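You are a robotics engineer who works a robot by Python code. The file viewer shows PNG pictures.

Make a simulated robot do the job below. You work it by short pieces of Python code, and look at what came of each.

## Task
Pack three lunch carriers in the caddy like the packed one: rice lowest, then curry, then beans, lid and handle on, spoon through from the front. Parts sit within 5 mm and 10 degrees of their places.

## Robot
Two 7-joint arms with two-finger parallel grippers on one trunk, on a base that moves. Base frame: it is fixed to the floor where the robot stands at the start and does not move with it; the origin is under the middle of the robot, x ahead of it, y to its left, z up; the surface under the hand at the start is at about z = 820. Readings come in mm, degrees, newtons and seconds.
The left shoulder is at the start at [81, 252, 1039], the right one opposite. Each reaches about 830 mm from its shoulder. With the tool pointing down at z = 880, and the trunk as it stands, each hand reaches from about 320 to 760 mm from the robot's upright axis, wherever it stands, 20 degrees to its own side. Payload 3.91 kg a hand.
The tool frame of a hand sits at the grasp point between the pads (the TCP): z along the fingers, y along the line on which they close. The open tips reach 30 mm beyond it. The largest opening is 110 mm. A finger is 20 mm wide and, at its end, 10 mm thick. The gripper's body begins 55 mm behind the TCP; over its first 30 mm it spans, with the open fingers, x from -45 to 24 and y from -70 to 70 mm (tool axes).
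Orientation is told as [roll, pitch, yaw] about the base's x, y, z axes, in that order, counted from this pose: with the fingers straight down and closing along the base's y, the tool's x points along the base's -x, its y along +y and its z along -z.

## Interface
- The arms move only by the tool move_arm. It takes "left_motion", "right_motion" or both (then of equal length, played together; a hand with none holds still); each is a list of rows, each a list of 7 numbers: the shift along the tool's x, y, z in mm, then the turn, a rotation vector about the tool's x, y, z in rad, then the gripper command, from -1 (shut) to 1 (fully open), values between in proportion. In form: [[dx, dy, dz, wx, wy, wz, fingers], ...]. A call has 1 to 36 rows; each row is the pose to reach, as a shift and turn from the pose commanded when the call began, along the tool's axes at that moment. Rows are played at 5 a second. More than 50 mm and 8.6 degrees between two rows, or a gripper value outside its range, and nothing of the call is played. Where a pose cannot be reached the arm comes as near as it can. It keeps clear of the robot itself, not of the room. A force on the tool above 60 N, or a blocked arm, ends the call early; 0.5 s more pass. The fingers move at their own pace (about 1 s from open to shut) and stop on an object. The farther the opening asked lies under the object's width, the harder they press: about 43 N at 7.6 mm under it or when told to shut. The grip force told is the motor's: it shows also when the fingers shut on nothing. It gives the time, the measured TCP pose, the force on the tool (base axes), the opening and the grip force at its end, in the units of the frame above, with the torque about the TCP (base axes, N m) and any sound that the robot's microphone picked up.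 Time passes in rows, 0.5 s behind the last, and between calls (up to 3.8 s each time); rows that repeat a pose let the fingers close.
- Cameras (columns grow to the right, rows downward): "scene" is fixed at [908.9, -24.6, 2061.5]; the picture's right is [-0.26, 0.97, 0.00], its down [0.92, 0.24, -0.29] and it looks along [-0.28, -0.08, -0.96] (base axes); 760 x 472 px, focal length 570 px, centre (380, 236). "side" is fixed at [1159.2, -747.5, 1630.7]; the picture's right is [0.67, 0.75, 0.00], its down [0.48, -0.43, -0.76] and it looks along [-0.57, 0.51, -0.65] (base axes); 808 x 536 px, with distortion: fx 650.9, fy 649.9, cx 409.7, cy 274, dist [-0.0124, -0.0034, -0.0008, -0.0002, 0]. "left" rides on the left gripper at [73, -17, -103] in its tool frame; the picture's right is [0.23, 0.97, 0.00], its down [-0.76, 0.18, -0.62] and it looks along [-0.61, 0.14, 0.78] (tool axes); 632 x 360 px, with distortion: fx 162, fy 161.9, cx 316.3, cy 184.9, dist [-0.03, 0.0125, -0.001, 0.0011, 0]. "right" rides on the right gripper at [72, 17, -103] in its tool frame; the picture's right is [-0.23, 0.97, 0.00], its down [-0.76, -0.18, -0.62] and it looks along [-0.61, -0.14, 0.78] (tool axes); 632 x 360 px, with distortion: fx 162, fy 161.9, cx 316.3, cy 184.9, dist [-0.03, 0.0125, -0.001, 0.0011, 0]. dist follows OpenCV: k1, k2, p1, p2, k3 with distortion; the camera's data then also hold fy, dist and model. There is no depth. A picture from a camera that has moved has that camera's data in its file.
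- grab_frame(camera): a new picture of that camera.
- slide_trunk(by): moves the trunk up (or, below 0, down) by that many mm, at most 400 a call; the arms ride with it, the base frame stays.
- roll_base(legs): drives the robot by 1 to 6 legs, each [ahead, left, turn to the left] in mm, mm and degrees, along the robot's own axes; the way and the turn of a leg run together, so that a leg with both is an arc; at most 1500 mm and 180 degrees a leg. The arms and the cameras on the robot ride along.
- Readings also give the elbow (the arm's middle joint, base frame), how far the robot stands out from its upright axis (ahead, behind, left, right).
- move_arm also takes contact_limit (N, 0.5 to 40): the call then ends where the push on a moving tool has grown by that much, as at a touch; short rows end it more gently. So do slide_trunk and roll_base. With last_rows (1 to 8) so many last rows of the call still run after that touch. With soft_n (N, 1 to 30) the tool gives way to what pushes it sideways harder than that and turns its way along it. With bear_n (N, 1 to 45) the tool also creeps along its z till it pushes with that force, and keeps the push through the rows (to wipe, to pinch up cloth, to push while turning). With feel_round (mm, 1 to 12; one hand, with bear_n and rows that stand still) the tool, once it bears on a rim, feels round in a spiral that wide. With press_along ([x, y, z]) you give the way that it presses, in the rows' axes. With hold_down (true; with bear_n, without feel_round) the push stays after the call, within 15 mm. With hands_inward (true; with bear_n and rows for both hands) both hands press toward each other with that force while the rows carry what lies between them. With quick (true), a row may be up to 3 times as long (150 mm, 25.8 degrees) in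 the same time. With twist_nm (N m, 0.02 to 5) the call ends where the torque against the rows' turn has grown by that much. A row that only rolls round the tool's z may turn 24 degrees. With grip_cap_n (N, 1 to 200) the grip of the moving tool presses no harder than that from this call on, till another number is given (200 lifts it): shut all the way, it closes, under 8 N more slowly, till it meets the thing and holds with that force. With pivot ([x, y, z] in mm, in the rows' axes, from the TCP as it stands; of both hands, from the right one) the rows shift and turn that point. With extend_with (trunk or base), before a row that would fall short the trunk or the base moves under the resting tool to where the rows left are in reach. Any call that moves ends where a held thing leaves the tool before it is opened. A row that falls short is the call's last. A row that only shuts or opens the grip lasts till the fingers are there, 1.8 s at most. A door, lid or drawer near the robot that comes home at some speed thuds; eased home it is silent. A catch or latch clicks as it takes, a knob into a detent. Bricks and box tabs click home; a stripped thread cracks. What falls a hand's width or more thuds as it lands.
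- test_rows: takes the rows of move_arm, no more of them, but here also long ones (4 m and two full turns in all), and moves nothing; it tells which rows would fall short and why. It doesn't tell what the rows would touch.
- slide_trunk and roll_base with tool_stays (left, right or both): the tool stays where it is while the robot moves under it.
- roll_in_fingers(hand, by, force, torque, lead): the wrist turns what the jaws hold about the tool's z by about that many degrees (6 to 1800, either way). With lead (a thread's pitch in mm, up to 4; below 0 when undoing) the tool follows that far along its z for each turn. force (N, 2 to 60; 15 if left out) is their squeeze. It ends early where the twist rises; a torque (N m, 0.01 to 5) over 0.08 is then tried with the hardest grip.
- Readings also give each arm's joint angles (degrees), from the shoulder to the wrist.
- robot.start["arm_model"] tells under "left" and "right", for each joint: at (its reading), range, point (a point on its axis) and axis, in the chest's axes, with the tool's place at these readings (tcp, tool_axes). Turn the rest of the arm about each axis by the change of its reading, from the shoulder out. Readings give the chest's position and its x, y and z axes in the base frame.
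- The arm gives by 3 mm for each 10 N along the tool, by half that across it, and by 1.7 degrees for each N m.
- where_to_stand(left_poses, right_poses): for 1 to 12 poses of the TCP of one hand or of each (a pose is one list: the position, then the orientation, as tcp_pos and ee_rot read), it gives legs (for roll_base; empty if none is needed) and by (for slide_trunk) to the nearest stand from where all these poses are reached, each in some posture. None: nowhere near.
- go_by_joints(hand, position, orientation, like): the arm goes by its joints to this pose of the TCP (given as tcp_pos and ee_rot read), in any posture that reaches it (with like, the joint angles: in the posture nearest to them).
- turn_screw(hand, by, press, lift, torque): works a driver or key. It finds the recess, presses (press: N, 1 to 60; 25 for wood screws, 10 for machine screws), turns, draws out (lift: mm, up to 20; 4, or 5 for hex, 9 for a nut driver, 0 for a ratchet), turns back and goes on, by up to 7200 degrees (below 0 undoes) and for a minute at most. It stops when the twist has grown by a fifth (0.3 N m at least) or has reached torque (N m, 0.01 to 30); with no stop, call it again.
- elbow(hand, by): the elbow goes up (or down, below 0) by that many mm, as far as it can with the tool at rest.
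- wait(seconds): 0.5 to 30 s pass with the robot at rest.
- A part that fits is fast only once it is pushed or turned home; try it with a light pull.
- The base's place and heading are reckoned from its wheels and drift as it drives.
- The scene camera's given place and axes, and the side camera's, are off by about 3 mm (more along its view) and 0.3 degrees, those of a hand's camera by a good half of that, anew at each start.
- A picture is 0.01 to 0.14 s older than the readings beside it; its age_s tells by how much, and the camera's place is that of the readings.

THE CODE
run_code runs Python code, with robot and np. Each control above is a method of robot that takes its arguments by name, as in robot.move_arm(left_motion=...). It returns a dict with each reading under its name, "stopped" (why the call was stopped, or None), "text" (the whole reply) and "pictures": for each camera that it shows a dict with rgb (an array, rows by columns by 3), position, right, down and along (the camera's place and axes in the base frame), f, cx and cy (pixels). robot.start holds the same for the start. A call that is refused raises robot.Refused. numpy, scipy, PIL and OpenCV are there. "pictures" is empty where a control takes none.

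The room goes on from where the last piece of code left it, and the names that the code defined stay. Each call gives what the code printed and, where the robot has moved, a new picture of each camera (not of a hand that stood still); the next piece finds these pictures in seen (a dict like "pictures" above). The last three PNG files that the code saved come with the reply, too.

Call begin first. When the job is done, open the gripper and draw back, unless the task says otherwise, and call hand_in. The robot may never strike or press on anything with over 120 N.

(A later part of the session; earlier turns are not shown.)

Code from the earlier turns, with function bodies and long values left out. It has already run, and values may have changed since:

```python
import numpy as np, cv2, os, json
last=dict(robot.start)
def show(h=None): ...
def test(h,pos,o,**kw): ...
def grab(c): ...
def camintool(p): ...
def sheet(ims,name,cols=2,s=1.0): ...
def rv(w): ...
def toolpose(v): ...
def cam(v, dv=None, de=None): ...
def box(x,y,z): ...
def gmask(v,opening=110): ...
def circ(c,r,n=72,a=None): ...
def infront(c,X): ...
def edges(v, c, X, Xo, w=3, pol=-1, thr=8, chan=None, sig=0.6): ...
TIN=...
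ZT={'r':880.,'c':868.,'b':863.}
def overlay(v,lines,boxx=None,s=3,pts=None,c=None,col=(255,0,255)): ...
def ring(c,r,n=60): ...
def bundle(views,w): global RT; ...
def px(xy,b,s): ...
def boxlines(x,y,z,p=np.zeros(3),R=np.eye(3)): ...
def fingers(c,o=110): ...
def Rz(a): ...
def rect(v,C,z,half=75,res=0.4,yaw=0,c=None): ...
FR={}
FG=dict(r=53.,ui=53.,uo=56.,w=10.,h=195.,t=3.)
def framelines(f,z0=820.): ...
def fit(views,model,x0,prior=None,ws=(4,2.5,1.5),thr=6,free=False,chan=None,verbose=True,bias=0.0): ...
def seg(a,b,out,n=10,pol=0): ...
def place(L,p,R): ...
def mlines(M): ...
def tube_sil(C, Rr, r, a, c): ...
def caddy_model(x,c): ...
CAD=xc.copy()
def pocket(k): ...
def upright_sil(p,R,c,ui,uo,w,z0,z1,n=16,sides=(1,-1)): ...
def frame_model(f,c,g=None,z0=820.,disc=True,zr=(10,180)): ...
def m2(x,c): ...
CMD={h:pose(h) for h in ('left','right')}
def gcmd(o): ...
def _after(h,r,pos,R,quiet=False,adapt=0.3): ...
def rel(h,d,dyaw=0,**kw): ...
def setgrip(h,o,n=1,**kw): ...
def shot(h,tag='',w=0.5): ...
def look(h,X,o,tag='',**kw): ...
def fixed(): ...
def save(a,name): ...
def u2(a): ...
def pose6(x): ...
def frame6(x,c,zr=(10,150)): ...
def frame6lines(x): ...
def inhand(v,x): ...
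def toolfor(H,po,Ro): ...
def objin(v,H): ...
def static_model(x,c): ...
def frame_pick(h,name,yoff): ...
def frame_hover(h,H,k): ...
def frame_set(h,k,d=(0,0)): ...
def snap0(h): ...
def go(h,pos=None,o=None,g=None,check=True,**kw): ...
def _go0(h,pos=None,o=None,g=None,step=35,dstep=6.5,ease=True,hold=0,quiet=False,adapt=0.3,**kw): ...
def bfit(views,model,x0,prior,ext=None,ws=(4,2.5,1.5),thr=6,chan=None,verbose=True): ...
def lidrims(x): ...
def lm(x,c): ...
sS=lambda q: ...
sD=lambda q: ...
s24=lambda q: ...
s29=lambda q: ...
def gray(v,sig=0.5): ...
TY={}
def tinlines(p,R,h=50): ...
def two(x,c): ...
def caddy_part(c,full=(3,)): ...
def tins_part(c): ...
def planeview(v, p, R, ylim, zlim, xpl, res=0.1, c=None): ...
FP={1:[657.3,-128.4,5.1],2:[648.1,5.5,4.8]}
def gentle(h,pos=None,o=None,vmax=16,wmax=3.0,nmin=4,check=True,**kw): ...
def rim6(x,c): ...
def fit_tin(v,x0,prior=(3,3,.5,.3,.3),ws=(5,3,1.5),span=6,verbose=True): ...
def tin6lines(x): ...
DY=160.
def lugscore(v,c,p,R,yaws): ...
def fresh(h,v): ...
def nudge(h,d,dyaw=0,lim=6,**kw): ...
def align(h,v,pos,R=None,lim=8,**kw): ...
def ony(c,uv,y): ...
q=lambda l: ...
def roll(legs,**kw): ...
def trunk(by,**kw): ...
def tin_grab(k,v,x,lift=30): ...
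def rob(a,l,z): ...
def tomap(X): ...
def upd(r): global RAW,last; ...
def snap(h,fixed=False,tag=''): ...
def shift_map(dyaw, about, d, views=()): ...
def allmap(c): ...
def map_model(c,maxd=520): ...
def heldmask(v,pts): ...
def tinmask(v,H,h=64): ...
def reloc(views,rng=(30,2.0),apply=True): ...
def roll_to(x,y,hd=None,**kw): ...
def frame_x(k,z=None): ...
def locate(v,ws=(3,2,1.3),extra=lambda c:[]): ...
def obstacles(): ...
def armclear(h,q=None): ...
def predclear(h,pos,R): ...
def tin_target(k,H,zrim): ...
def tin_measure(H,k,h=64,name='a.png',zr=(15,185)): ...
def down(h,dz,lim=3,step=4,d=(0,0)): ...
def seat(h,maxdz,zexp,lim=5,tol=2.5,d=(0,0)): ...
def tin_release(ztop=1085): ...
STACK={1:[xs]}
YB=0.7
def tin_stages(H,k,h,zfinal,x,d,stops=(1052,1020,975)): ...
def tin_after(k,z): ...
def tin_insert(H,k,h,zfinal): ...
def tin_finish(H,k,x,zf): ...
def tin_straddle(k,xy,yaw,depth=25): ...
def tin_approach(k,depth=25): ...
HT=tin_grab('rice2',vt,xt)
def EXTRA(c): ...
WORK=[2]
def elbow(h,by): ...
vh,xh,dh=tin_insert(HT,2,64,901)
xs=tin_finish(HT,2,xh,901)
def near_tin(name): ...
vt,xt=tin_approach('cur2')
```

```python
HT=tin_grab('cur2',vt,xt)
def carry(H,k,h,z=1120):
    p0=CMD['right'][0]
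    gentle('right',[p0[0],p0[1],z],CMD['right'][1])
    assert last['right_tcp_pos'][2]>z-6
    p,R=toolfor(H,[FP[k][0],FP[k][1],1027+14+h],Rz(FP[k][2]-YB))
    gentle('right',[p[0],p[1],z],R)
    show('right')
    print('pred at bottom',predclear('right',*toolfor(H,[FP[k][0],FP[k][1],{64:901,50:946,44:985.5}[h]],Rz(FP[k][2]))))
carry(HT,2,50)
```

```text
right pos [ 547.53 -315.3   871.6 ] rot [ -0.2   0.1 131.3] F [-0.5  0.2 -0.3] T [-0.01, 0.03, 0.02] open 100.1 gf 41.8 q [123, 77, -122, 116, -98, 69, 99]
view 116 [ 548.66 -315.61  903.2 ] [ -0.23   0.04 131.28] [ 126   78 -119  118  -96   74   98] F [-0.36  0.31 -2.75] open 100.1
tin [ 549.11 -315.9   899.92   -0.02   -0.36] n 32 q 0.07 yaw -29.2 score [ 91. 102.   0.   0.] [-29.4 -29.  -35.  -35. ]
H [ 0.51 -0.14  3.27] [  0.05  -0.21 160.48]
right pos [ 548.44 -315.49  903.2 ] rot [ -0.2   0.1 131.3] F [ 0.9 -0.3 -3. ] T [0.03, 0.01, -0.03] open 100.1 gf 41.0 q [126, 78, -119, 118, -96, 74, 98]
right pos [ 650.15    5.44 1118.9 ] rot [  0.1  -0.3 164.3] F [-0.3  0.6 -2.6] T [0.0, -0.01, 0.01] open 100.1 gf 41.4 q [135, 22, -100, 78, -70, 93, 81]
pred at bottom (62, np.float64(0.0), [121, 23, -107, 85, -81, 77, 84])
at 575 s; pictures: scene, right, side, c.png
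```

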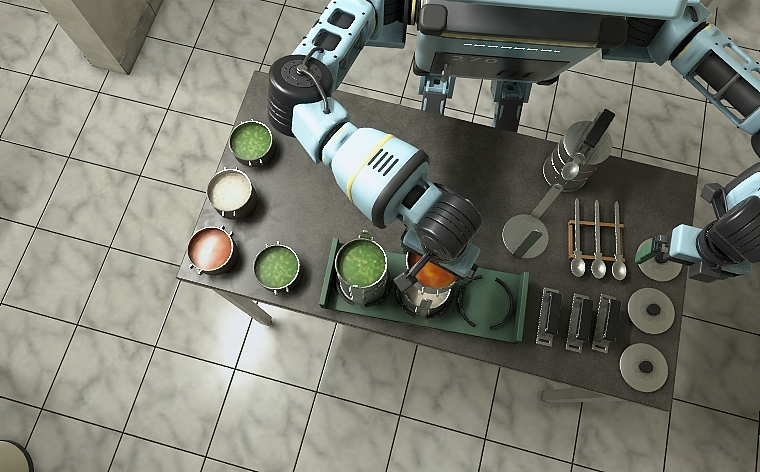

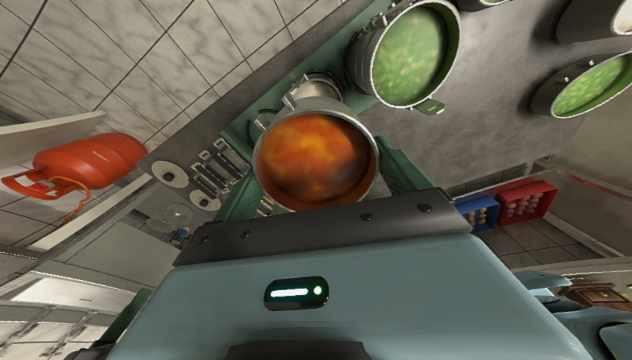

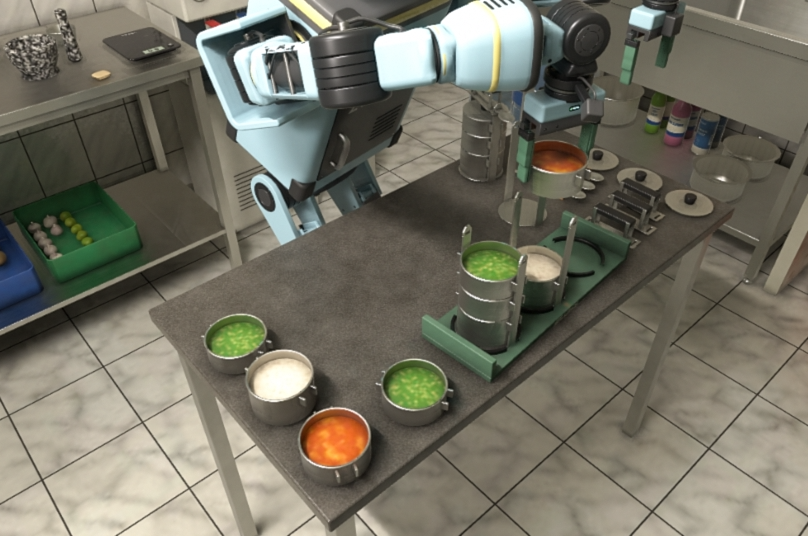

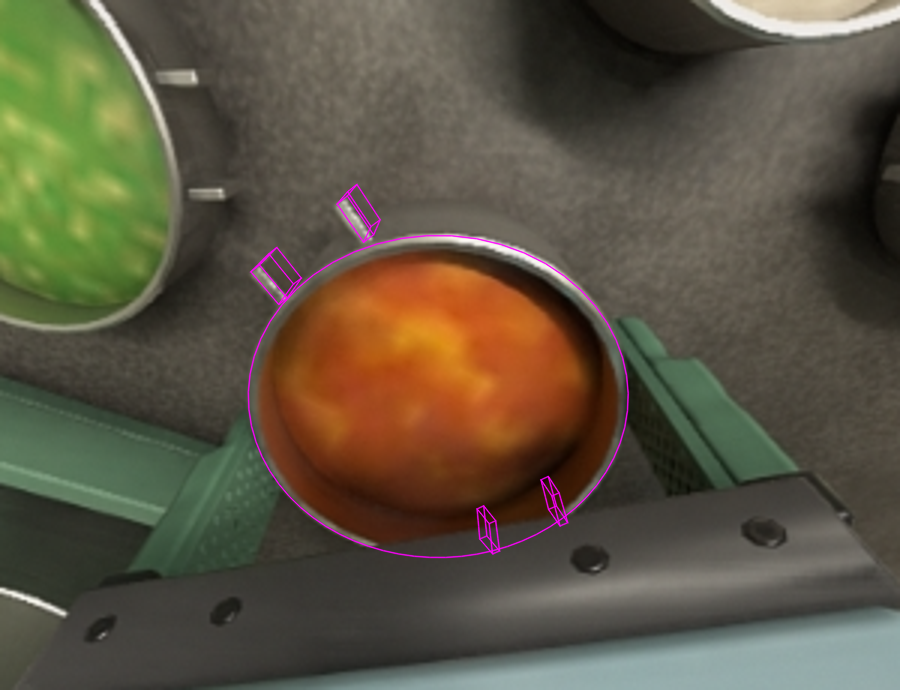

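```python
def tin_measure(H,k,h=64,name='a.png',zr=(15,185)):
    v=shot('right');x0=objin(v,H);tinmask(v,H,h)
    locate(v)
    m=v['mask'];v['mask']=gmask(v)
    x=fit_tin(v,objin(v,H),prior=(1.5,1.5,.5,.4,.4),ws=(3,2,1.3),span=3)
    d=np.array(FP[k][:2])-x[:2];print('frame - tin',d,'yaw',round(FP[k][2]-x[5],2),'rim z %.1f'%x[2],'clear',round(armclear('right')))
    save(overlay(v,tin6lines(x)+frame6lines(frame_x(k)),(215,30,400,180),4),name)
    return v,x,d
vh,xh,dh=tin_insert(HT,2,50,946)
print(xh,dh)
```

```text
predicted clearance at the bottom (62, np.float64(0.0), [121, 23, -107, 85, -81, 77, 84])
view 117 [ 648.06    4.79 1093.03] [  0.09  -0.28 164.3 ] [ 133   22 -101   81  -71   90   82] F [-0.37  0.19 -3.03] open 100.1
located dv [ 0.34 -0.12  0.54 -0.02  0.02  0.17] n 90 q 0.12
tin [ 648.92    4.73 1090.26   -0.1     0.02] n 24 q 0.06 yaw 3.8 score [82. 73.  0.  0.] [3.5 4.  1.  1. ]
frame - tin [-0.82  0.77] yaw 1.0 rim z 1090.3 clear 175
view 118 [ 647.47    6.23 1084.31] [  0.11  -0.2  164.83] [ 132   22 -101   81  -72   89   82] F [ 0.07  0.08 -2.94] open 100.1
located dv [ 0.49 -0.04  0.44 -0.03  0.01  0.17] n 90 q 0.12
tin [ 648.5     6.2  1081.54   -0.15   -0.04] n 23 q 0.05 yaw 4.4 score [89. 77.  0.  0.] [4.02 4.52 1.52 1.52]
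frame - tin [-0.4 -0.7] yaw 0.38 rim z 1081.5 clear 168
down 28.544976012091183 ok [ 644.55    5.04 1055.4 ] F [-0.9 -0.8 -3.6] T [0.0, 0.02, -0.01]
view 119 [ 645.28    5.16 1055.31] [  0.11  -0.23 164.81] [ 130   23 -102   83  -74   87   83] F [-0.44 -0.07 -2.78] open 100.1
located dv [ 0.7   0.47  0.83 -0.02 -0.02  0.16] n 86 q 0.17
tin [ 646.51    5.66 1052.88   -0.11   -0.06] n 24 q 0.04 yaw 4.2 score [93. 52.  0.  0.] [3.99 4.39 1.49 1.49]
frame - tin [ 1.59 -0.16] yaw 0.61 rim z 1052.9 clear 146
down 32.876053962333344 ok [ 647.43    6.39 1023.3 ] F [ 0.4 -0.5 -2.1] T [0.01, 0.02, 0.01]
view 120 [ 647.42    6.12 1023.33] [  0.11  -0.2  164.81] [ 128   23 -104   84  -76   83   84] F [-0.03 -0.26 -2.71] open 100.1
located dv [ 0.42 -0.33 -0.18 -0.02  0.05  0.19] n 87 q 0.13
tin [ 648.36    5.82 1019.87   -0.11   -0.02] n 23 q 0.06 yaw 4.4 score [29. 84.  0.  0.] [4.02 4.42 1.52 1.52]
frame - tin [-0.26 -0.32] yaw 0.38 rim z 1019.9 clear 121
down 44.8738320096204 ok [648.46   4.81 978.8 ] F [ 0.5 -0.8 -2.5] T [0.0, -0.04, 0.01]
view 121 [648.53   5.19 978.81] [  0.14  -0.2  164.83] [ 124   23 -106   84  -79   79   84] F [-0.39  0.02 -2.66] open 100.1
located dv [ 0.25 -0.04 -0.18  0.01  0.08  0.15] n 75 q 0.13
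tin [649.24   5.12 975.43  -0.03   0.06] n 22 q 0.12 yaw 4.3 score [47. 86.  0.  0.] [4.1 4.5 1.5 1.5]
frame - tin [-1.14  0.38] yaw 0.5 rim z 975.4 clear 86
down 15.433645754834856 ok [647.72   7.   962.2 ] F [-0.7  0.7 -2.8] T [0.02, 0.0, 0.03]
view 122 [647.59   6.4  962.2 ] [  0.09  -0.23 164.84] [ 122   23 -107   84  -80   78   85] F [ 0.1   0.38 -2.97] open 100.1
located dv [ 0.2  -0.36  0.14 -0.04  0.06  0.15] n 72 q 0.15
tin [648.32   6.15 958.98  -0.05   0.03] n 21 q 0.06 yaw 4.3 score [36. 88.  0.  0.] [4.01 4.31 1.51 1.51]
frame - tin [-0.22 -0.65] yaw 0.49 rim z 959.0 clear 73
[648.32   6.15 958.98  -0.05   0.03   4.31] [-0.22 -0.65]
at 590 s; pictures: scene, right, side, a.png, b.png, c.png
```

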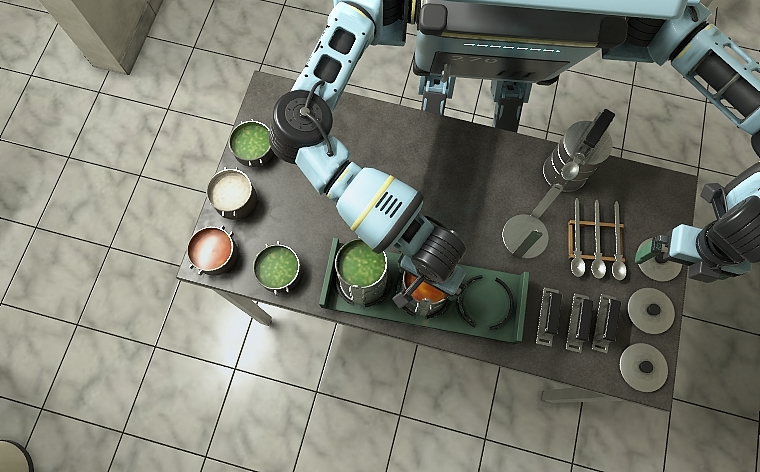

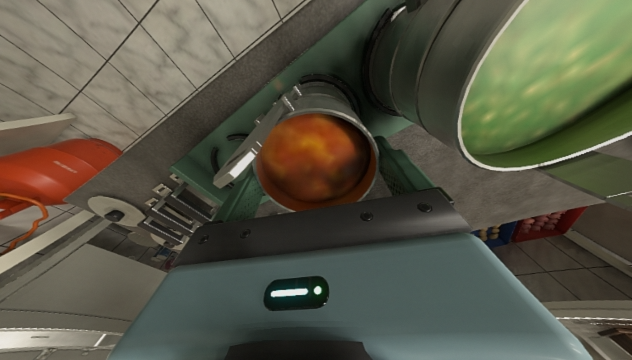

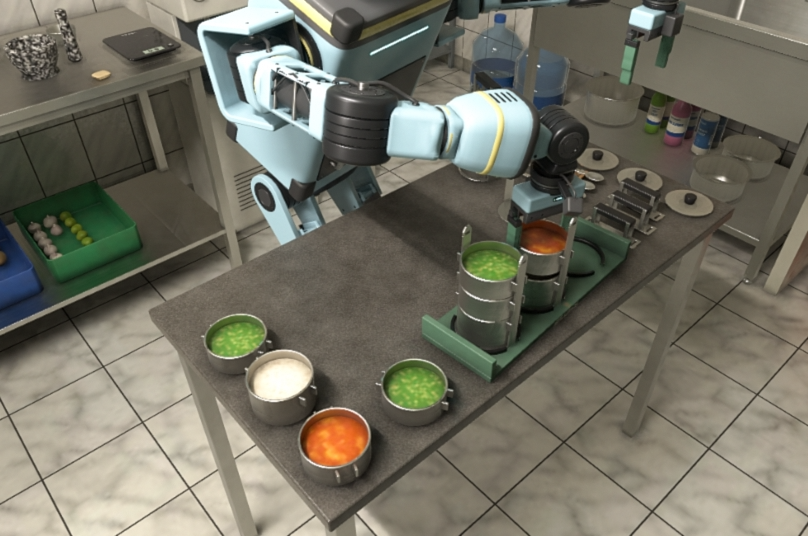

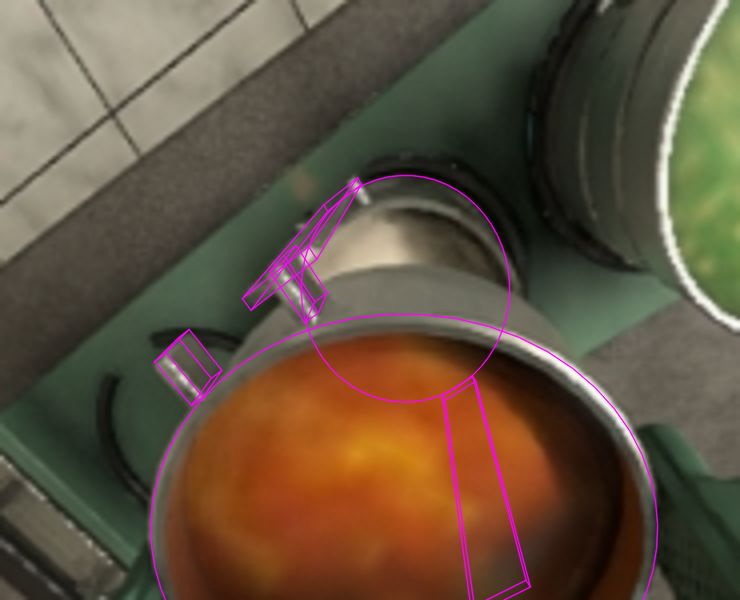

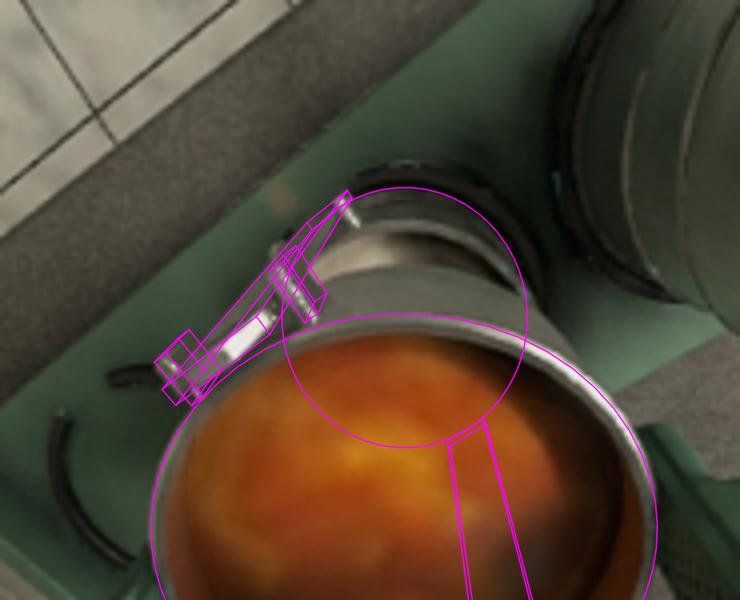

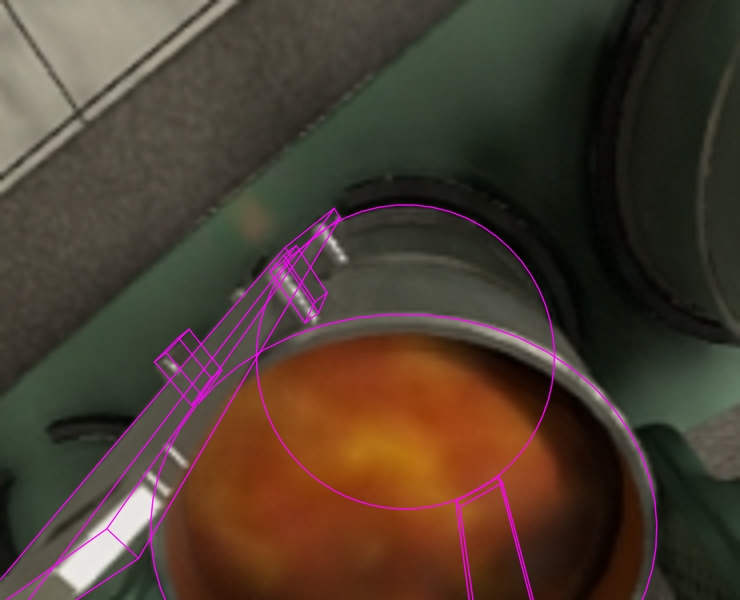

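```python
xs=tin_finish(HT,2,xh,946);print(xs)
near_tin('bean3')
vt,xt=tin_approach('bean3')
```

```text
down 18.979333708540935 TOUCH [646.94   5.78 949.2 ] F [ 0.5  0.3 -2.2] T [0.01, 0.0, -0.02]
rest at z 949.3 (expected 949.3) mean F [-0.3, -0.18, -2.2] T [-0.01, 0.01, -0.01]
right pos [647.23   6.09 949.3 ] rot [  0.1  -0.6 164.8] F [-1.   0.8  0. ] T [-0.01, -0.02, 0.0] open 110.0 gf 0.1 q [121, 22, -107, 84, -81, 77, 84]
view 123 [ 648.07    5.54 1085.17] [  0.09  -0.53 164.78] [ 132   23 -100   81  -72   90   82] F [ 0.3  -0.13 -0.24] open 110.0
located dv [-0.28  0.02  0.47 -0.03  0.07  0.18] n 150 q 0.13
tin [648.09   4.77 947.41   0.17  -0.4 ] n 78 q 0.12 yaw 5.6 score [21. 33. -1. 62.] [4.2 5.6 2.2 5.9]
[648.09   4.77 947.41   0.13  -0.42   5.6 ]
pred (269, np.float64(0.0), [136, 59, -101, 82, -80, 100, 24]) (146, np.float64(0.0), [115, 59, -112, 83, -87, 69, 26])
clear 193.99524546334635 (146, np.float64(0.0), [111, 59, -108, 83, -88, 70, 26])
view 124 [ 684.55 -318.38  924.95] [   0.41   -0.11 -171.83] [ 117   61 -106   86  -87   78   26] F [-0.13 -0.18  0.13] open 110.0
tin [ 682.91 -316.52  862.46    0.03   -0.02] n 88 q 0.21 yaw 27.8 score [ 92. 106.  24.  50.] [27.35 27.35 28.65 28.65]
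align by [ -1.64   1.86 -27.  ] [ 0.43 -0.05 -0.12]
view 125 [ 682.56 -314.93  898.18] [  -0.14   -0.06 -171.81] [ 117   60 -109   85  -87   74   26] F [-0.31  0.02 -0.26] open 110.0
tin [ 682.94 -315.02  863.18    0.03    0.27] n 79 q 0.19 yaw 27.5 score [103. 113.  22.  37.] [27.35 27.35 29.45 28.65]
view 126 [ 684.75 -316.35  866.3 ] [  -0.08   -0.08 -171.82] [ 113   59 -110   83  -88   70   26] F [ 0.18 -0.13 -0.51] open 110.0
tin [ 683.76 -315.52  862.57   -0.02    0.  ] n 40 q 0.16 yaw 27.3 score [ 99. 106.   0.   0.] [27.25 27.45 22.05 22.05]
tool - tin [ 0.99 -0.83  3.73]
at 613 s; pictures: scene, right, side, c.png, a.png, b.png
```

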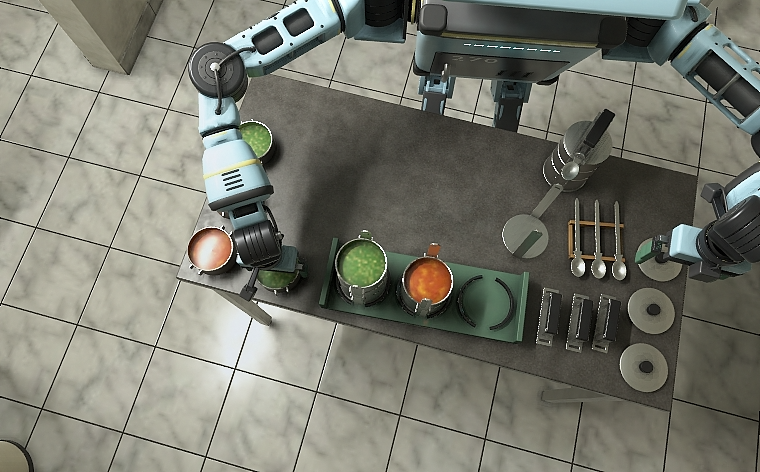

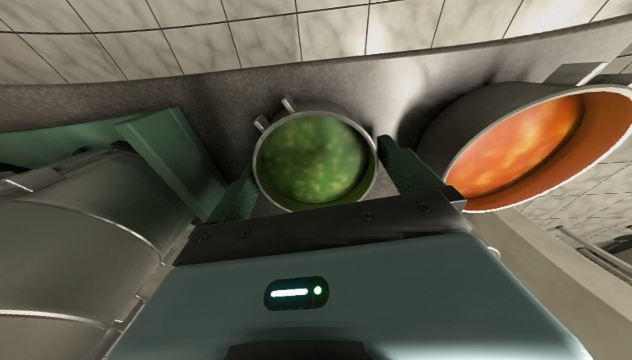

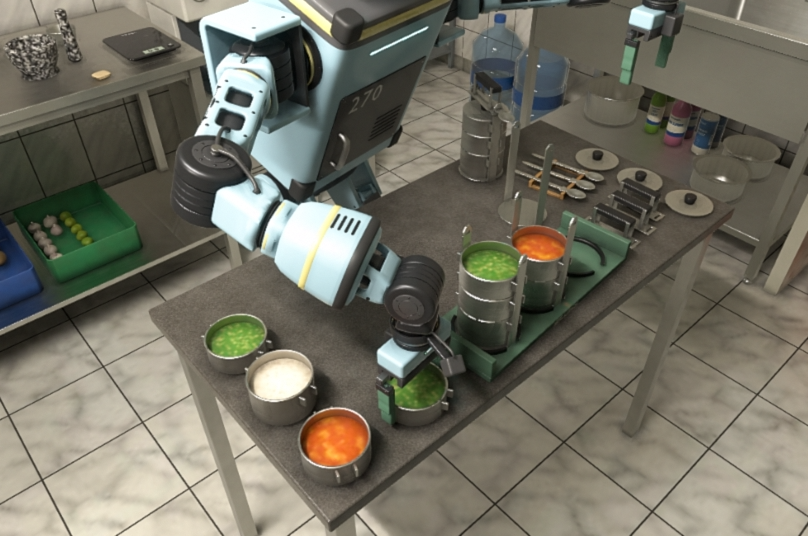

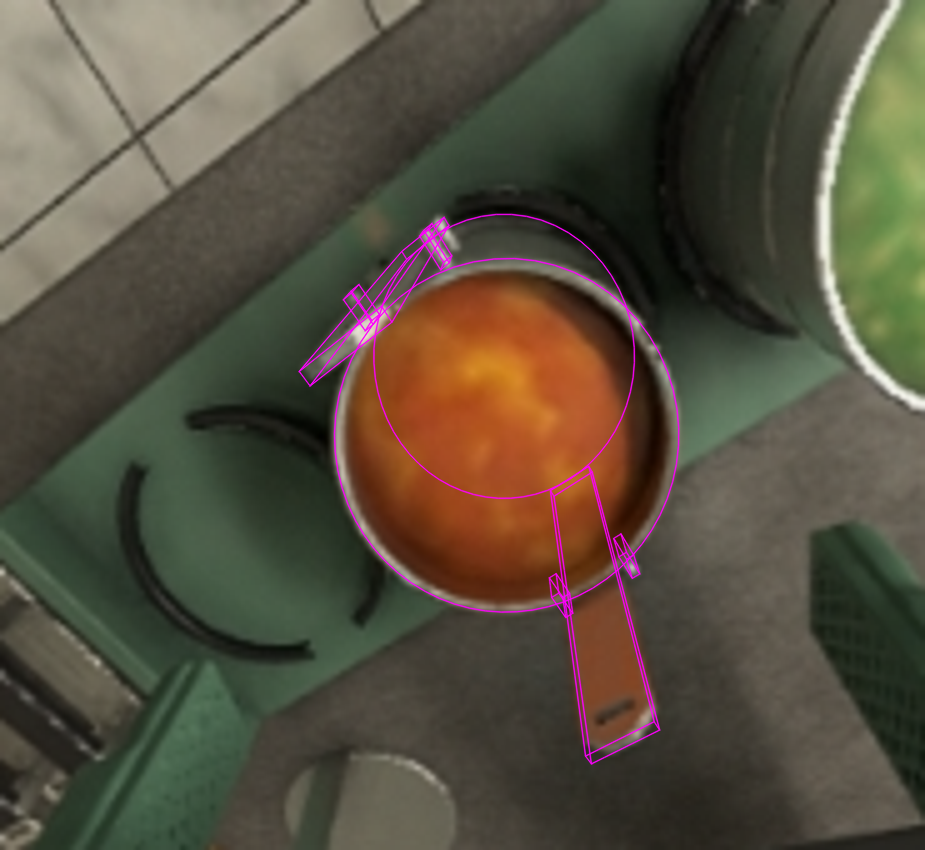

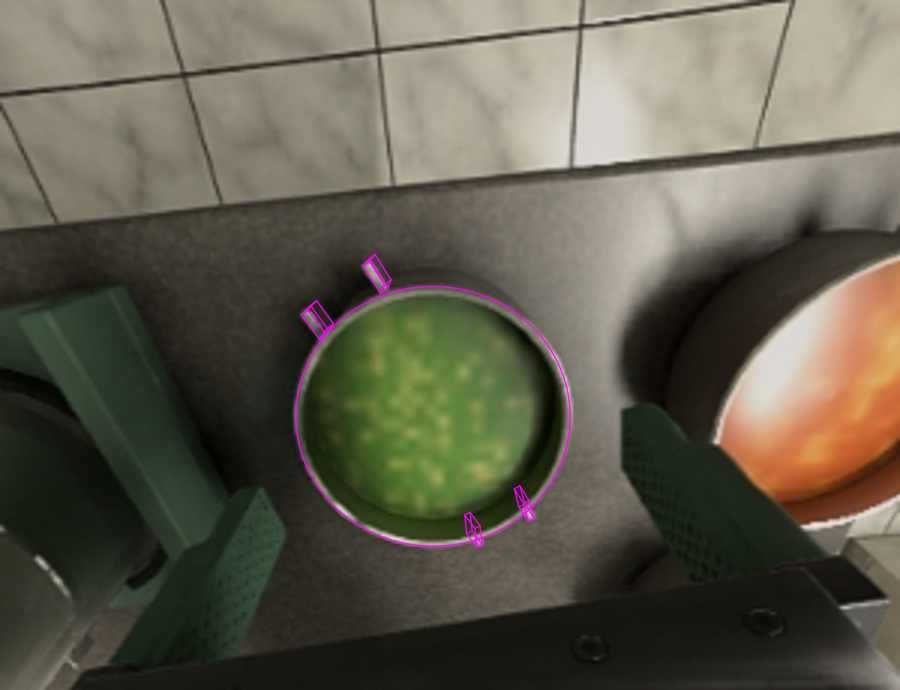

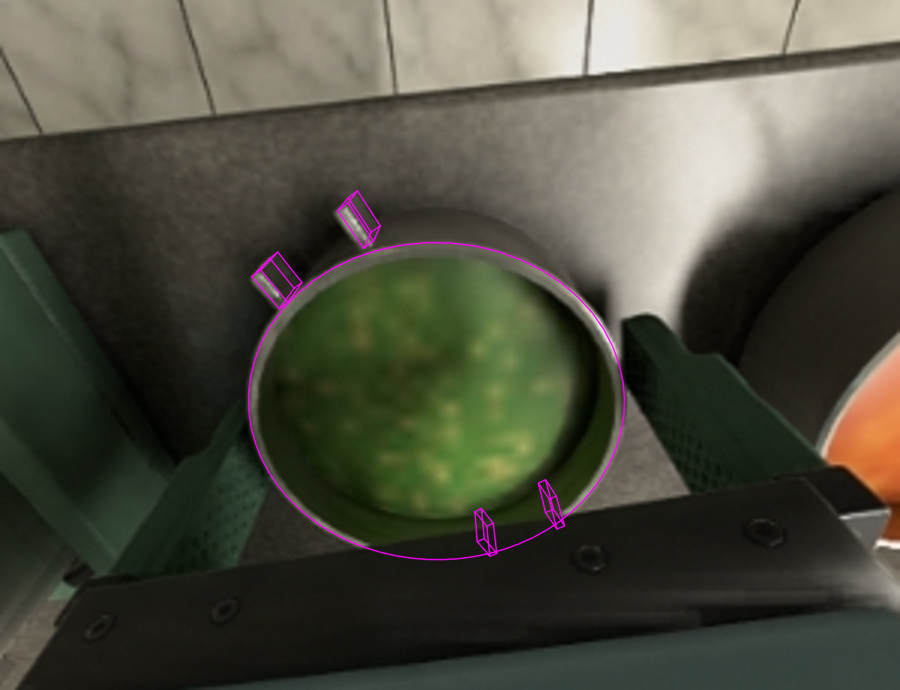

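```python
HT=tin_grab('bean3',vt,xt)
carry(HT,2,44,z=1115)
vh,xh,dh=tin_insert(HT,2,44,985.5)
print(xh,dh)
```

```text
right pos [ 683.15 -315.13  867.3 ] rot [   0.     0.  -171.8] F [0.3 0.5 0.1] T [0.0, -0.03, -0.03] open 99.8 gf 41.5 q [113, 59, -110, 84, -88, 70, 26]
view 127 [ 680.64 -314.08  896.55] [   0.01   -0.09 -171.79] [ 116   60 -108   86  -87   74   27] F [ 0.06  0.19 -1.58] open 99.8
tin [ 681.21 -313.86  892.07    0.1    -0.29] n 29 q 0.07 yaw 27.0 score [88. 91.  0.  0.] [26.95 27.15 21.35 21.35]
H [ 0.6  -0.14  4.48] [  0.06  -0.39 161.16]
right pos [ 679.42 -313.7   896.5 ] rot [   0.    -0.1 -171.8] F [-0.3 -0.2 -1.4] T [0.03, 0.03, -0.01] open 99.8 gf 42.2 q [116, 60, -108, 86, -87, 74, 27]
right pos [ 647.14    5.89 1114.4 ] rot [  0.3  -0.5 165.5] F [-0.6  0.2 -0.6] T [0.01, -0.02, 0.01] open 99.8 gf 41.8 q [130, 22, -96, 79, -74, 94, 81]
pred at bottom (90, np.float64(0.0), [120, 23, -101, 84, -82, 83, 83])
predicted clearance at the bottom (90, np.float64(0.0), [119, 23, -101, 84, -82, 83, 83])
view 128 [ 647.29    5.96 1091.15] [  0.29  -0.52 165.57] [128  22 -97  81 -75  92  82] F [ 0.31  0.05 -1.4 ] open 99.8
located dv [ 0.04 -0.22  0.43 -0.08  0.05  0.17] n 90 q 0.12
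tin [ 647.96    5.67 1087.1    -0.23    0.2 ] n 24 q 0.06 yaw 4.6 score [72. 67.  0.  0.] [4.28 4.68 1.58 1.58]
frame - tin [ 0.14 -0.17] yaw 0.22 rim z 1087.1 clear 169
view 129 [ 648.55    6.03 1081.79] [  0.29  -0.43 165.06] [127  23 -97  81 -76  91  82] F [ 0.33  0.23 -1.69] open 99.8
located dv [-0.51 -0.14 -0.15 -0.03  0.11  0.16] n 90 q 0.13
tin [ 648.68    5.83 1077.17   -0.21    0.14] n 24 q 0.07 yaw 4.1 score [69. 64.  0.  0.] [3.77 4.17 1.07 1.07]
frame - tin [-0.58 -0.33] yaw 0.73 rim z 1077.2 clear 161
down 24.171601684363623 ok [ 647.35    5.49 1057.8 ] F [-0.2 -0.9 -1.5] T [-0.01, 0.02, -0.01]
view 130 [ 647.32    5.75 1057.63] [  0.29  -0.41 165.04] [125  23 -98  82 -77  89  83] F [-0.16 -0.12 -1.75] open 99.8
located dv [ 0.2  -0.17  0.41 -0.02  0.06  0.2 ] n 85 q 0.13
tin [ 648.18    5.54 1053.52   -0.2     0.08] n 25 q 0.04 yaw 4.0 score [79. 47.  0.  0.] [3.78 4.08 1.08 1.08]
frame - tin [-0.08 -0.04] yaw 0.82 rim z 1053.5 clear 144
down 33.520696887053646 ok [ 647.93    6.4  1021.3 ] F [ 0.3 -0.6 -2.6] T [-0.01, 0.0, -0.01]
view 131 [ 647.35    6.1  1021.91] [  0.3   -0.43 165.03] [ 125   23 -101   84  -78   85   84] F [ 0.12 -0.31 -2.13] open 99.8
located dv [-0.03 -0.06  0.55 -0.03  0.07  0.17] n 85 q 0.15
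tin [ 647.94    5.97 1017.92   -0.18    0.09] n 22 q 0.06 yaw 3.9 score [35. 87.  0.  0.] [3.74 4.04 1.04 1.04]
frame - tin [ 0.16 -0.47] yaw 0.86 rim z 1017.9 clear 117
down 18.41948008663519 ok [ 646.74    5.78 1005.4 ] F [ 0.8  0.3 -2.1] T [0.0, 0.0, 0.02]
view 132 [ 646.86    5.26 1004.98] [  0.34  -0.46 165.04] [ 123   23 -102   84  -79   84   84] F [ 0.26  0.02 -1.83] open 99.8
located dv [ 0.17  0.39 -0.3   0.01  0.06  0.18] n 80 q 0.12
tin [ 647.67    5.65 1000.12   -0.09    0.11] n 25 q 0.06 yaw 4.0 score [21. 88.  0.  0.] [3.75 4.05 1.05 1.05]
frame - tin [ 0.43 -0.15] yaw 0.85 rim z 1000.1 clear 103
[ 647.67    5.65 1000.12   -0.08    0.11    3.95] [ 0.43 -0.15]
at 641 s; pictures: scene, right, side, a.png, b.png, c.png
```

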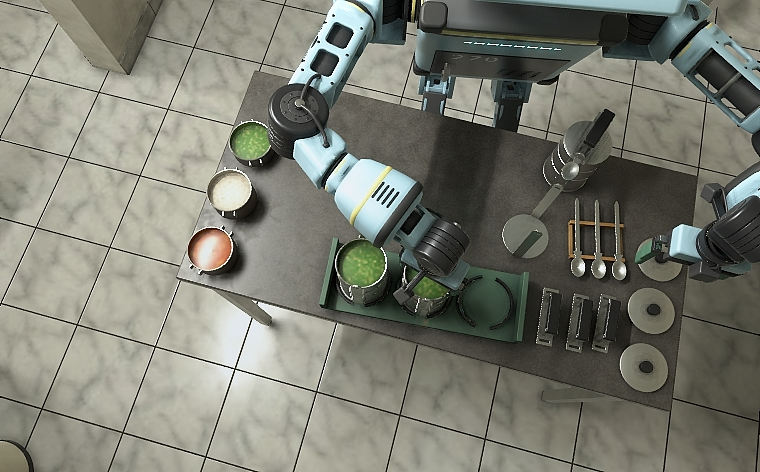

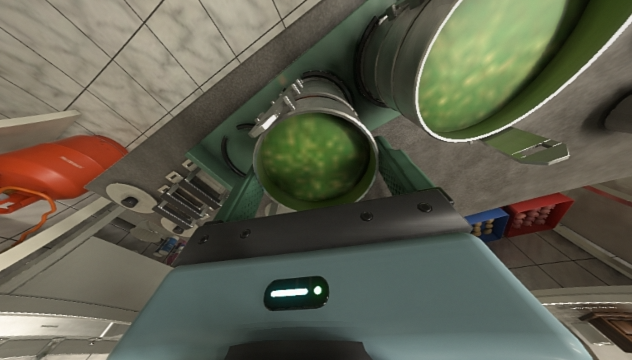

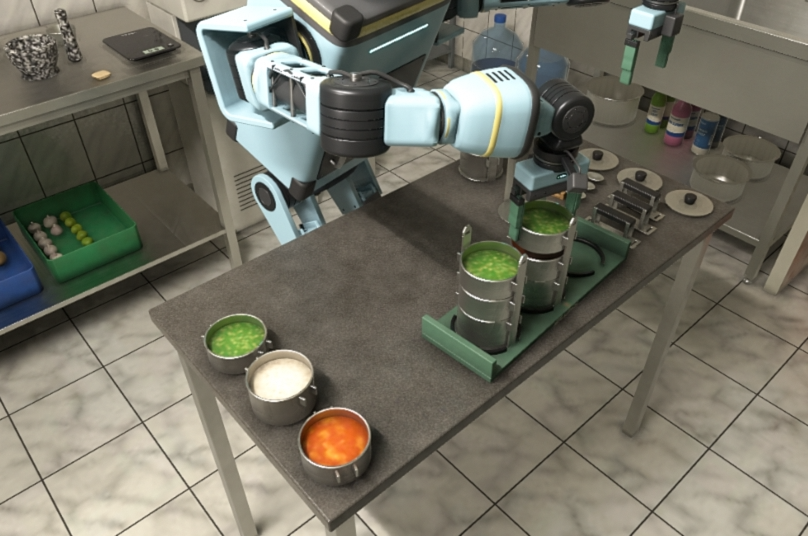

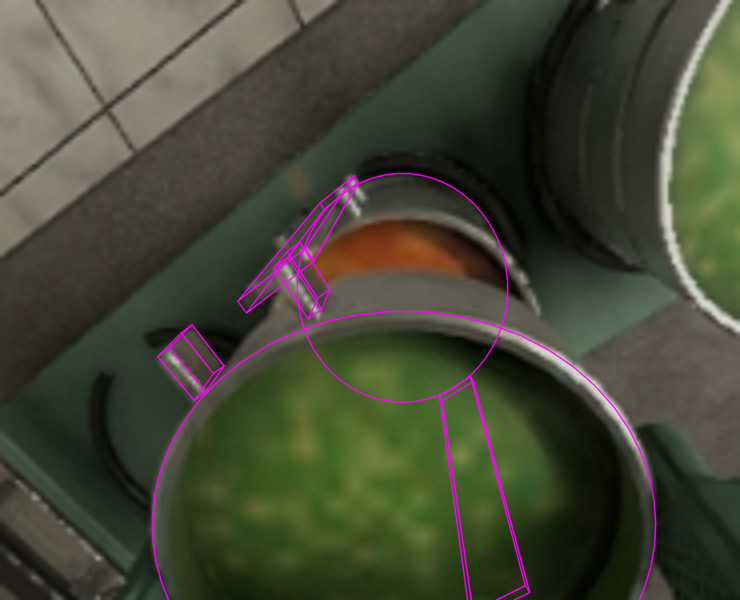

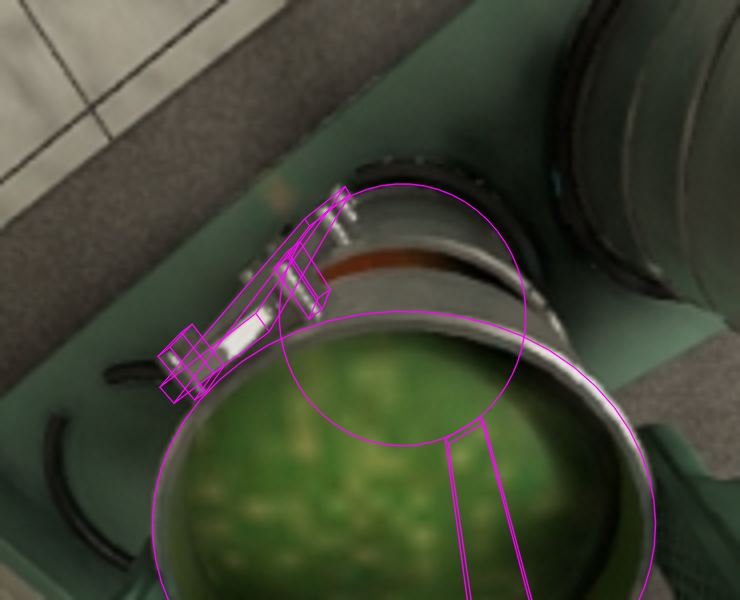

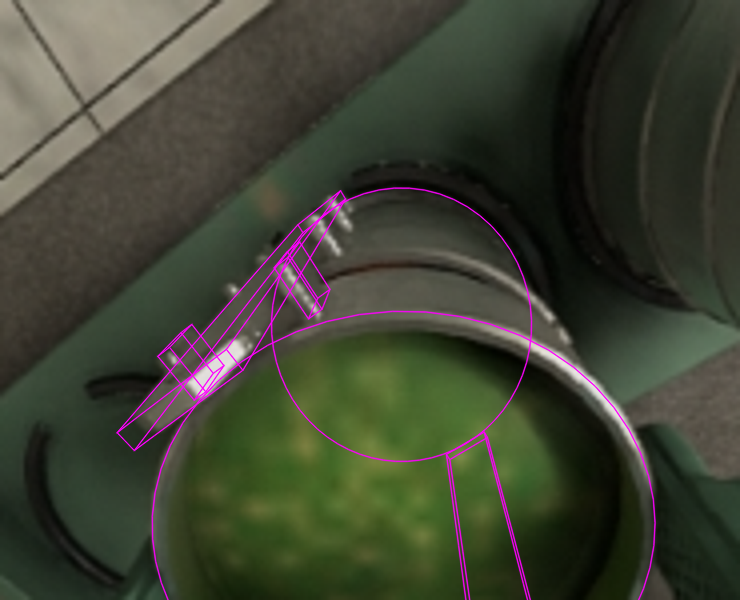

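```python
xs=tin_finish(HT,2,xh,985.5);print(xs)
go('right',[CMD['right'][0][0],CMD['right'][0][1],1115],CMD['right'][1])
go('right',[560,-330,1115],[0,0,172])
print(FG,FR['f3'])
f=FR['f3'];g=np.array(f[:2])+53.5*u2(f[2]);g3=pocket(3)+53.5*u2(CAD[2])
for yo in (90,-90):
    print(yo,predclear('left',[*g,1003],[0,0,f[2]+yo]),predclear('left',[*g3,1017],[0,0,CAD[2]+yo]),predclear('left',[*g3,1090],[0,0,CAD[2]+yo]))
    print(test('left',[*g,1085],[0,0,f[2]+yo])[:200])
```

```text
down 20.618831392200605 TOUCH [647.13   6.09 990.7 ] F [-0.8  0.  -0.2] T [0.03, -0.07, 0.03]
rest at z 990.1 (expected 990.0) mean F [0.28, 0.47, -0.1] T [0.03, -0.11, 0.04]
right pos [647.48   3.39 990.9 ] rot [  0.1  -0.4 164.8] F [-0.4  0.   0.3] T [-0.01, 0.0, 0.03] open 110.0 gf 0.0 q [122, 24, -102, 84, -80, 82, 84]
view 133 [ 648.05    4.94 1084.35] [  0.07  -0.37 164.88] [129  23 -98  81 -75  91  83] F [ 0.08 -0.02 -0.2 ] open 110.0
located dv [ 0.25 -0.14  1.12 -0.07  0.02  0.17] n 137 q 0.13
tin [647.92   4.18 987.25   0.36  -0.25] n 72 q 0.08 yaw 5.4 score [11. 54. -1. 49.] [4.  5.4 0.9 5.9]
[647.92   4.18 987.25   0.33  -0.29   5.4 ]
{'r': np.float64(52.295975715383236), 'ui': np.float64(52.00393136974931), 'uo': np.float64(55.00393136974931), 'w': np.float64(9.672491139814186), 'h': 192.5, 't': np.float64(0.037476694632519195)} [np.float64(461.1388620018942), np.float64(198.33411078649314), np.float64(-11.458545598269788)]
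90 (74, np.float64(0.0), [98, 27, -69, 108, 81, -107, 146]) (69, np.float64(0.0), [108, 0, -72, 49, 75, -100, 131]) (91, np.float64(0.0), [116, -2, -72, 44, 79, -105, 130])
every row is in reach
-90 (86, np.float64(0.0), [103, 28, -76, 108, 85, -102, -33]) (75, np.float64(0.0), [111, 1, -79, 49, 81, -97, -48]) (94, np.float64(0.0), [118, -2, -76, 44, 84, -103, -50])
every row is in reach
at 655 s; pictures: scene, right, side, c.png
```

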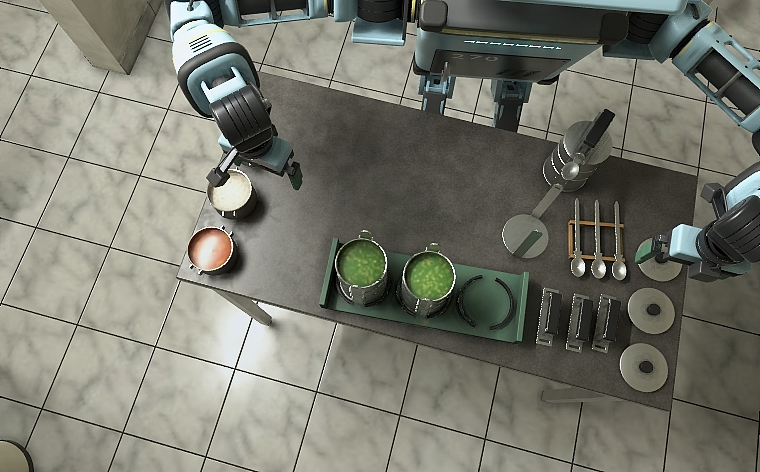

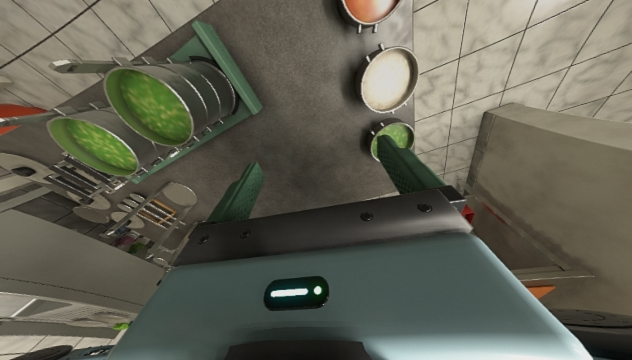

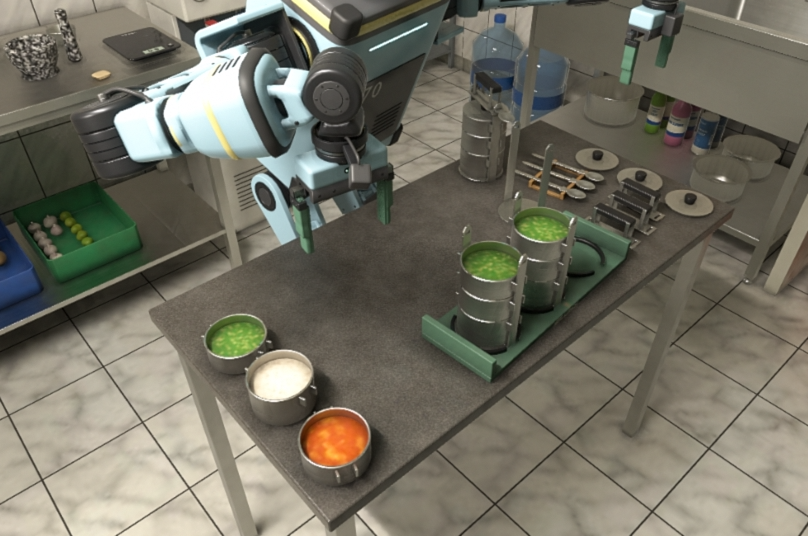

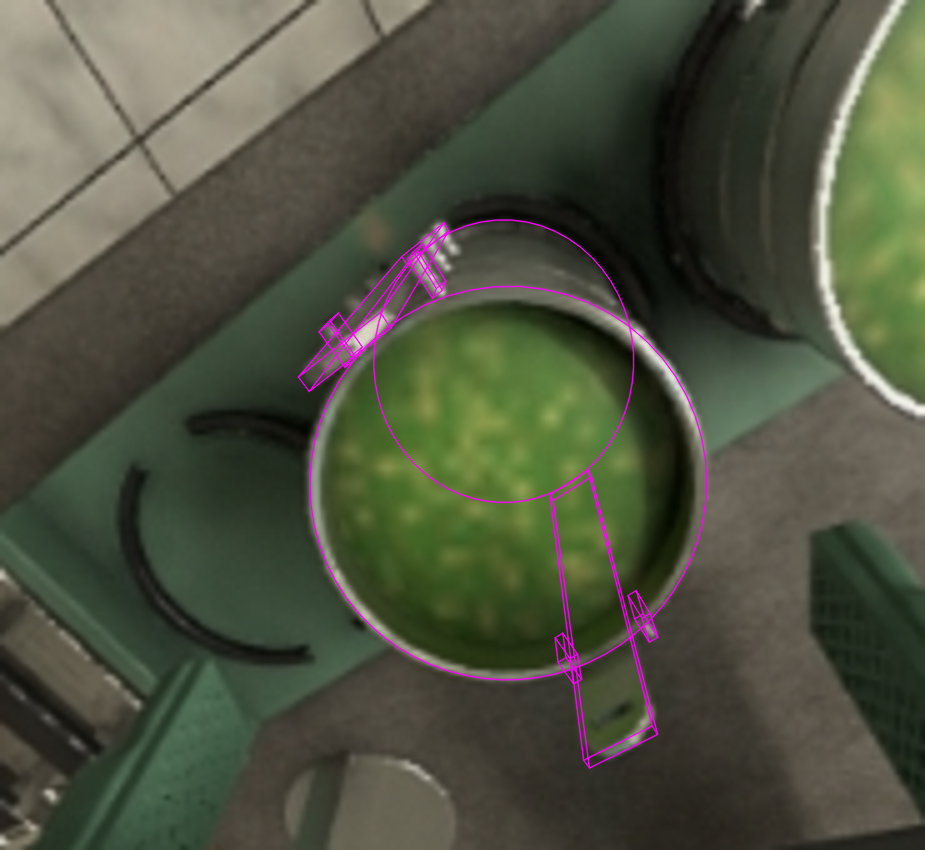

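```python
WORK[:]=[3]
hL='left';yoff=-90
f=FR['f3'];g=np.array(f[:2])+53.5*u2(f[2])
go(hL,[*g,1130],[0,0,f[2]+yoff],g=gcmd(44))
print('clear',armclear(hL))
vf=look(hL,[*g,1085],[0,0,f[2]+yoff],g=gcmd(44));locate(vf)
f1=fit([vf],lambda x,c:frame_model(x,c),f,prior=[5,5,4],ws=(4,3,2,1.5))
print(f1,fit.n,armclear(hL))
save(overlay(vf,framelines(f1),(180,20,450,220),3),'a.png')
```

```text
clear 114.46541676302567
view 134 [ 515.64  188.43 1083.53] [  -0.     -0.1  -101.59] [124  29 -86 105 102 -96 -34] F [-0.15  0.11 -0.04] open 43.8
located dv [-0.24 -0.36  0.47 -0.07 -0.01 -0.04] n 87 q 0.18
fit [461.08 197.74 -11.21] sd [0.22 0.26 0.51] n 80 q 0.11
[461.08 197.74 -11.21] 80 110.25396266097795
at 661 s; pictures: scene, left, side, a.png
```

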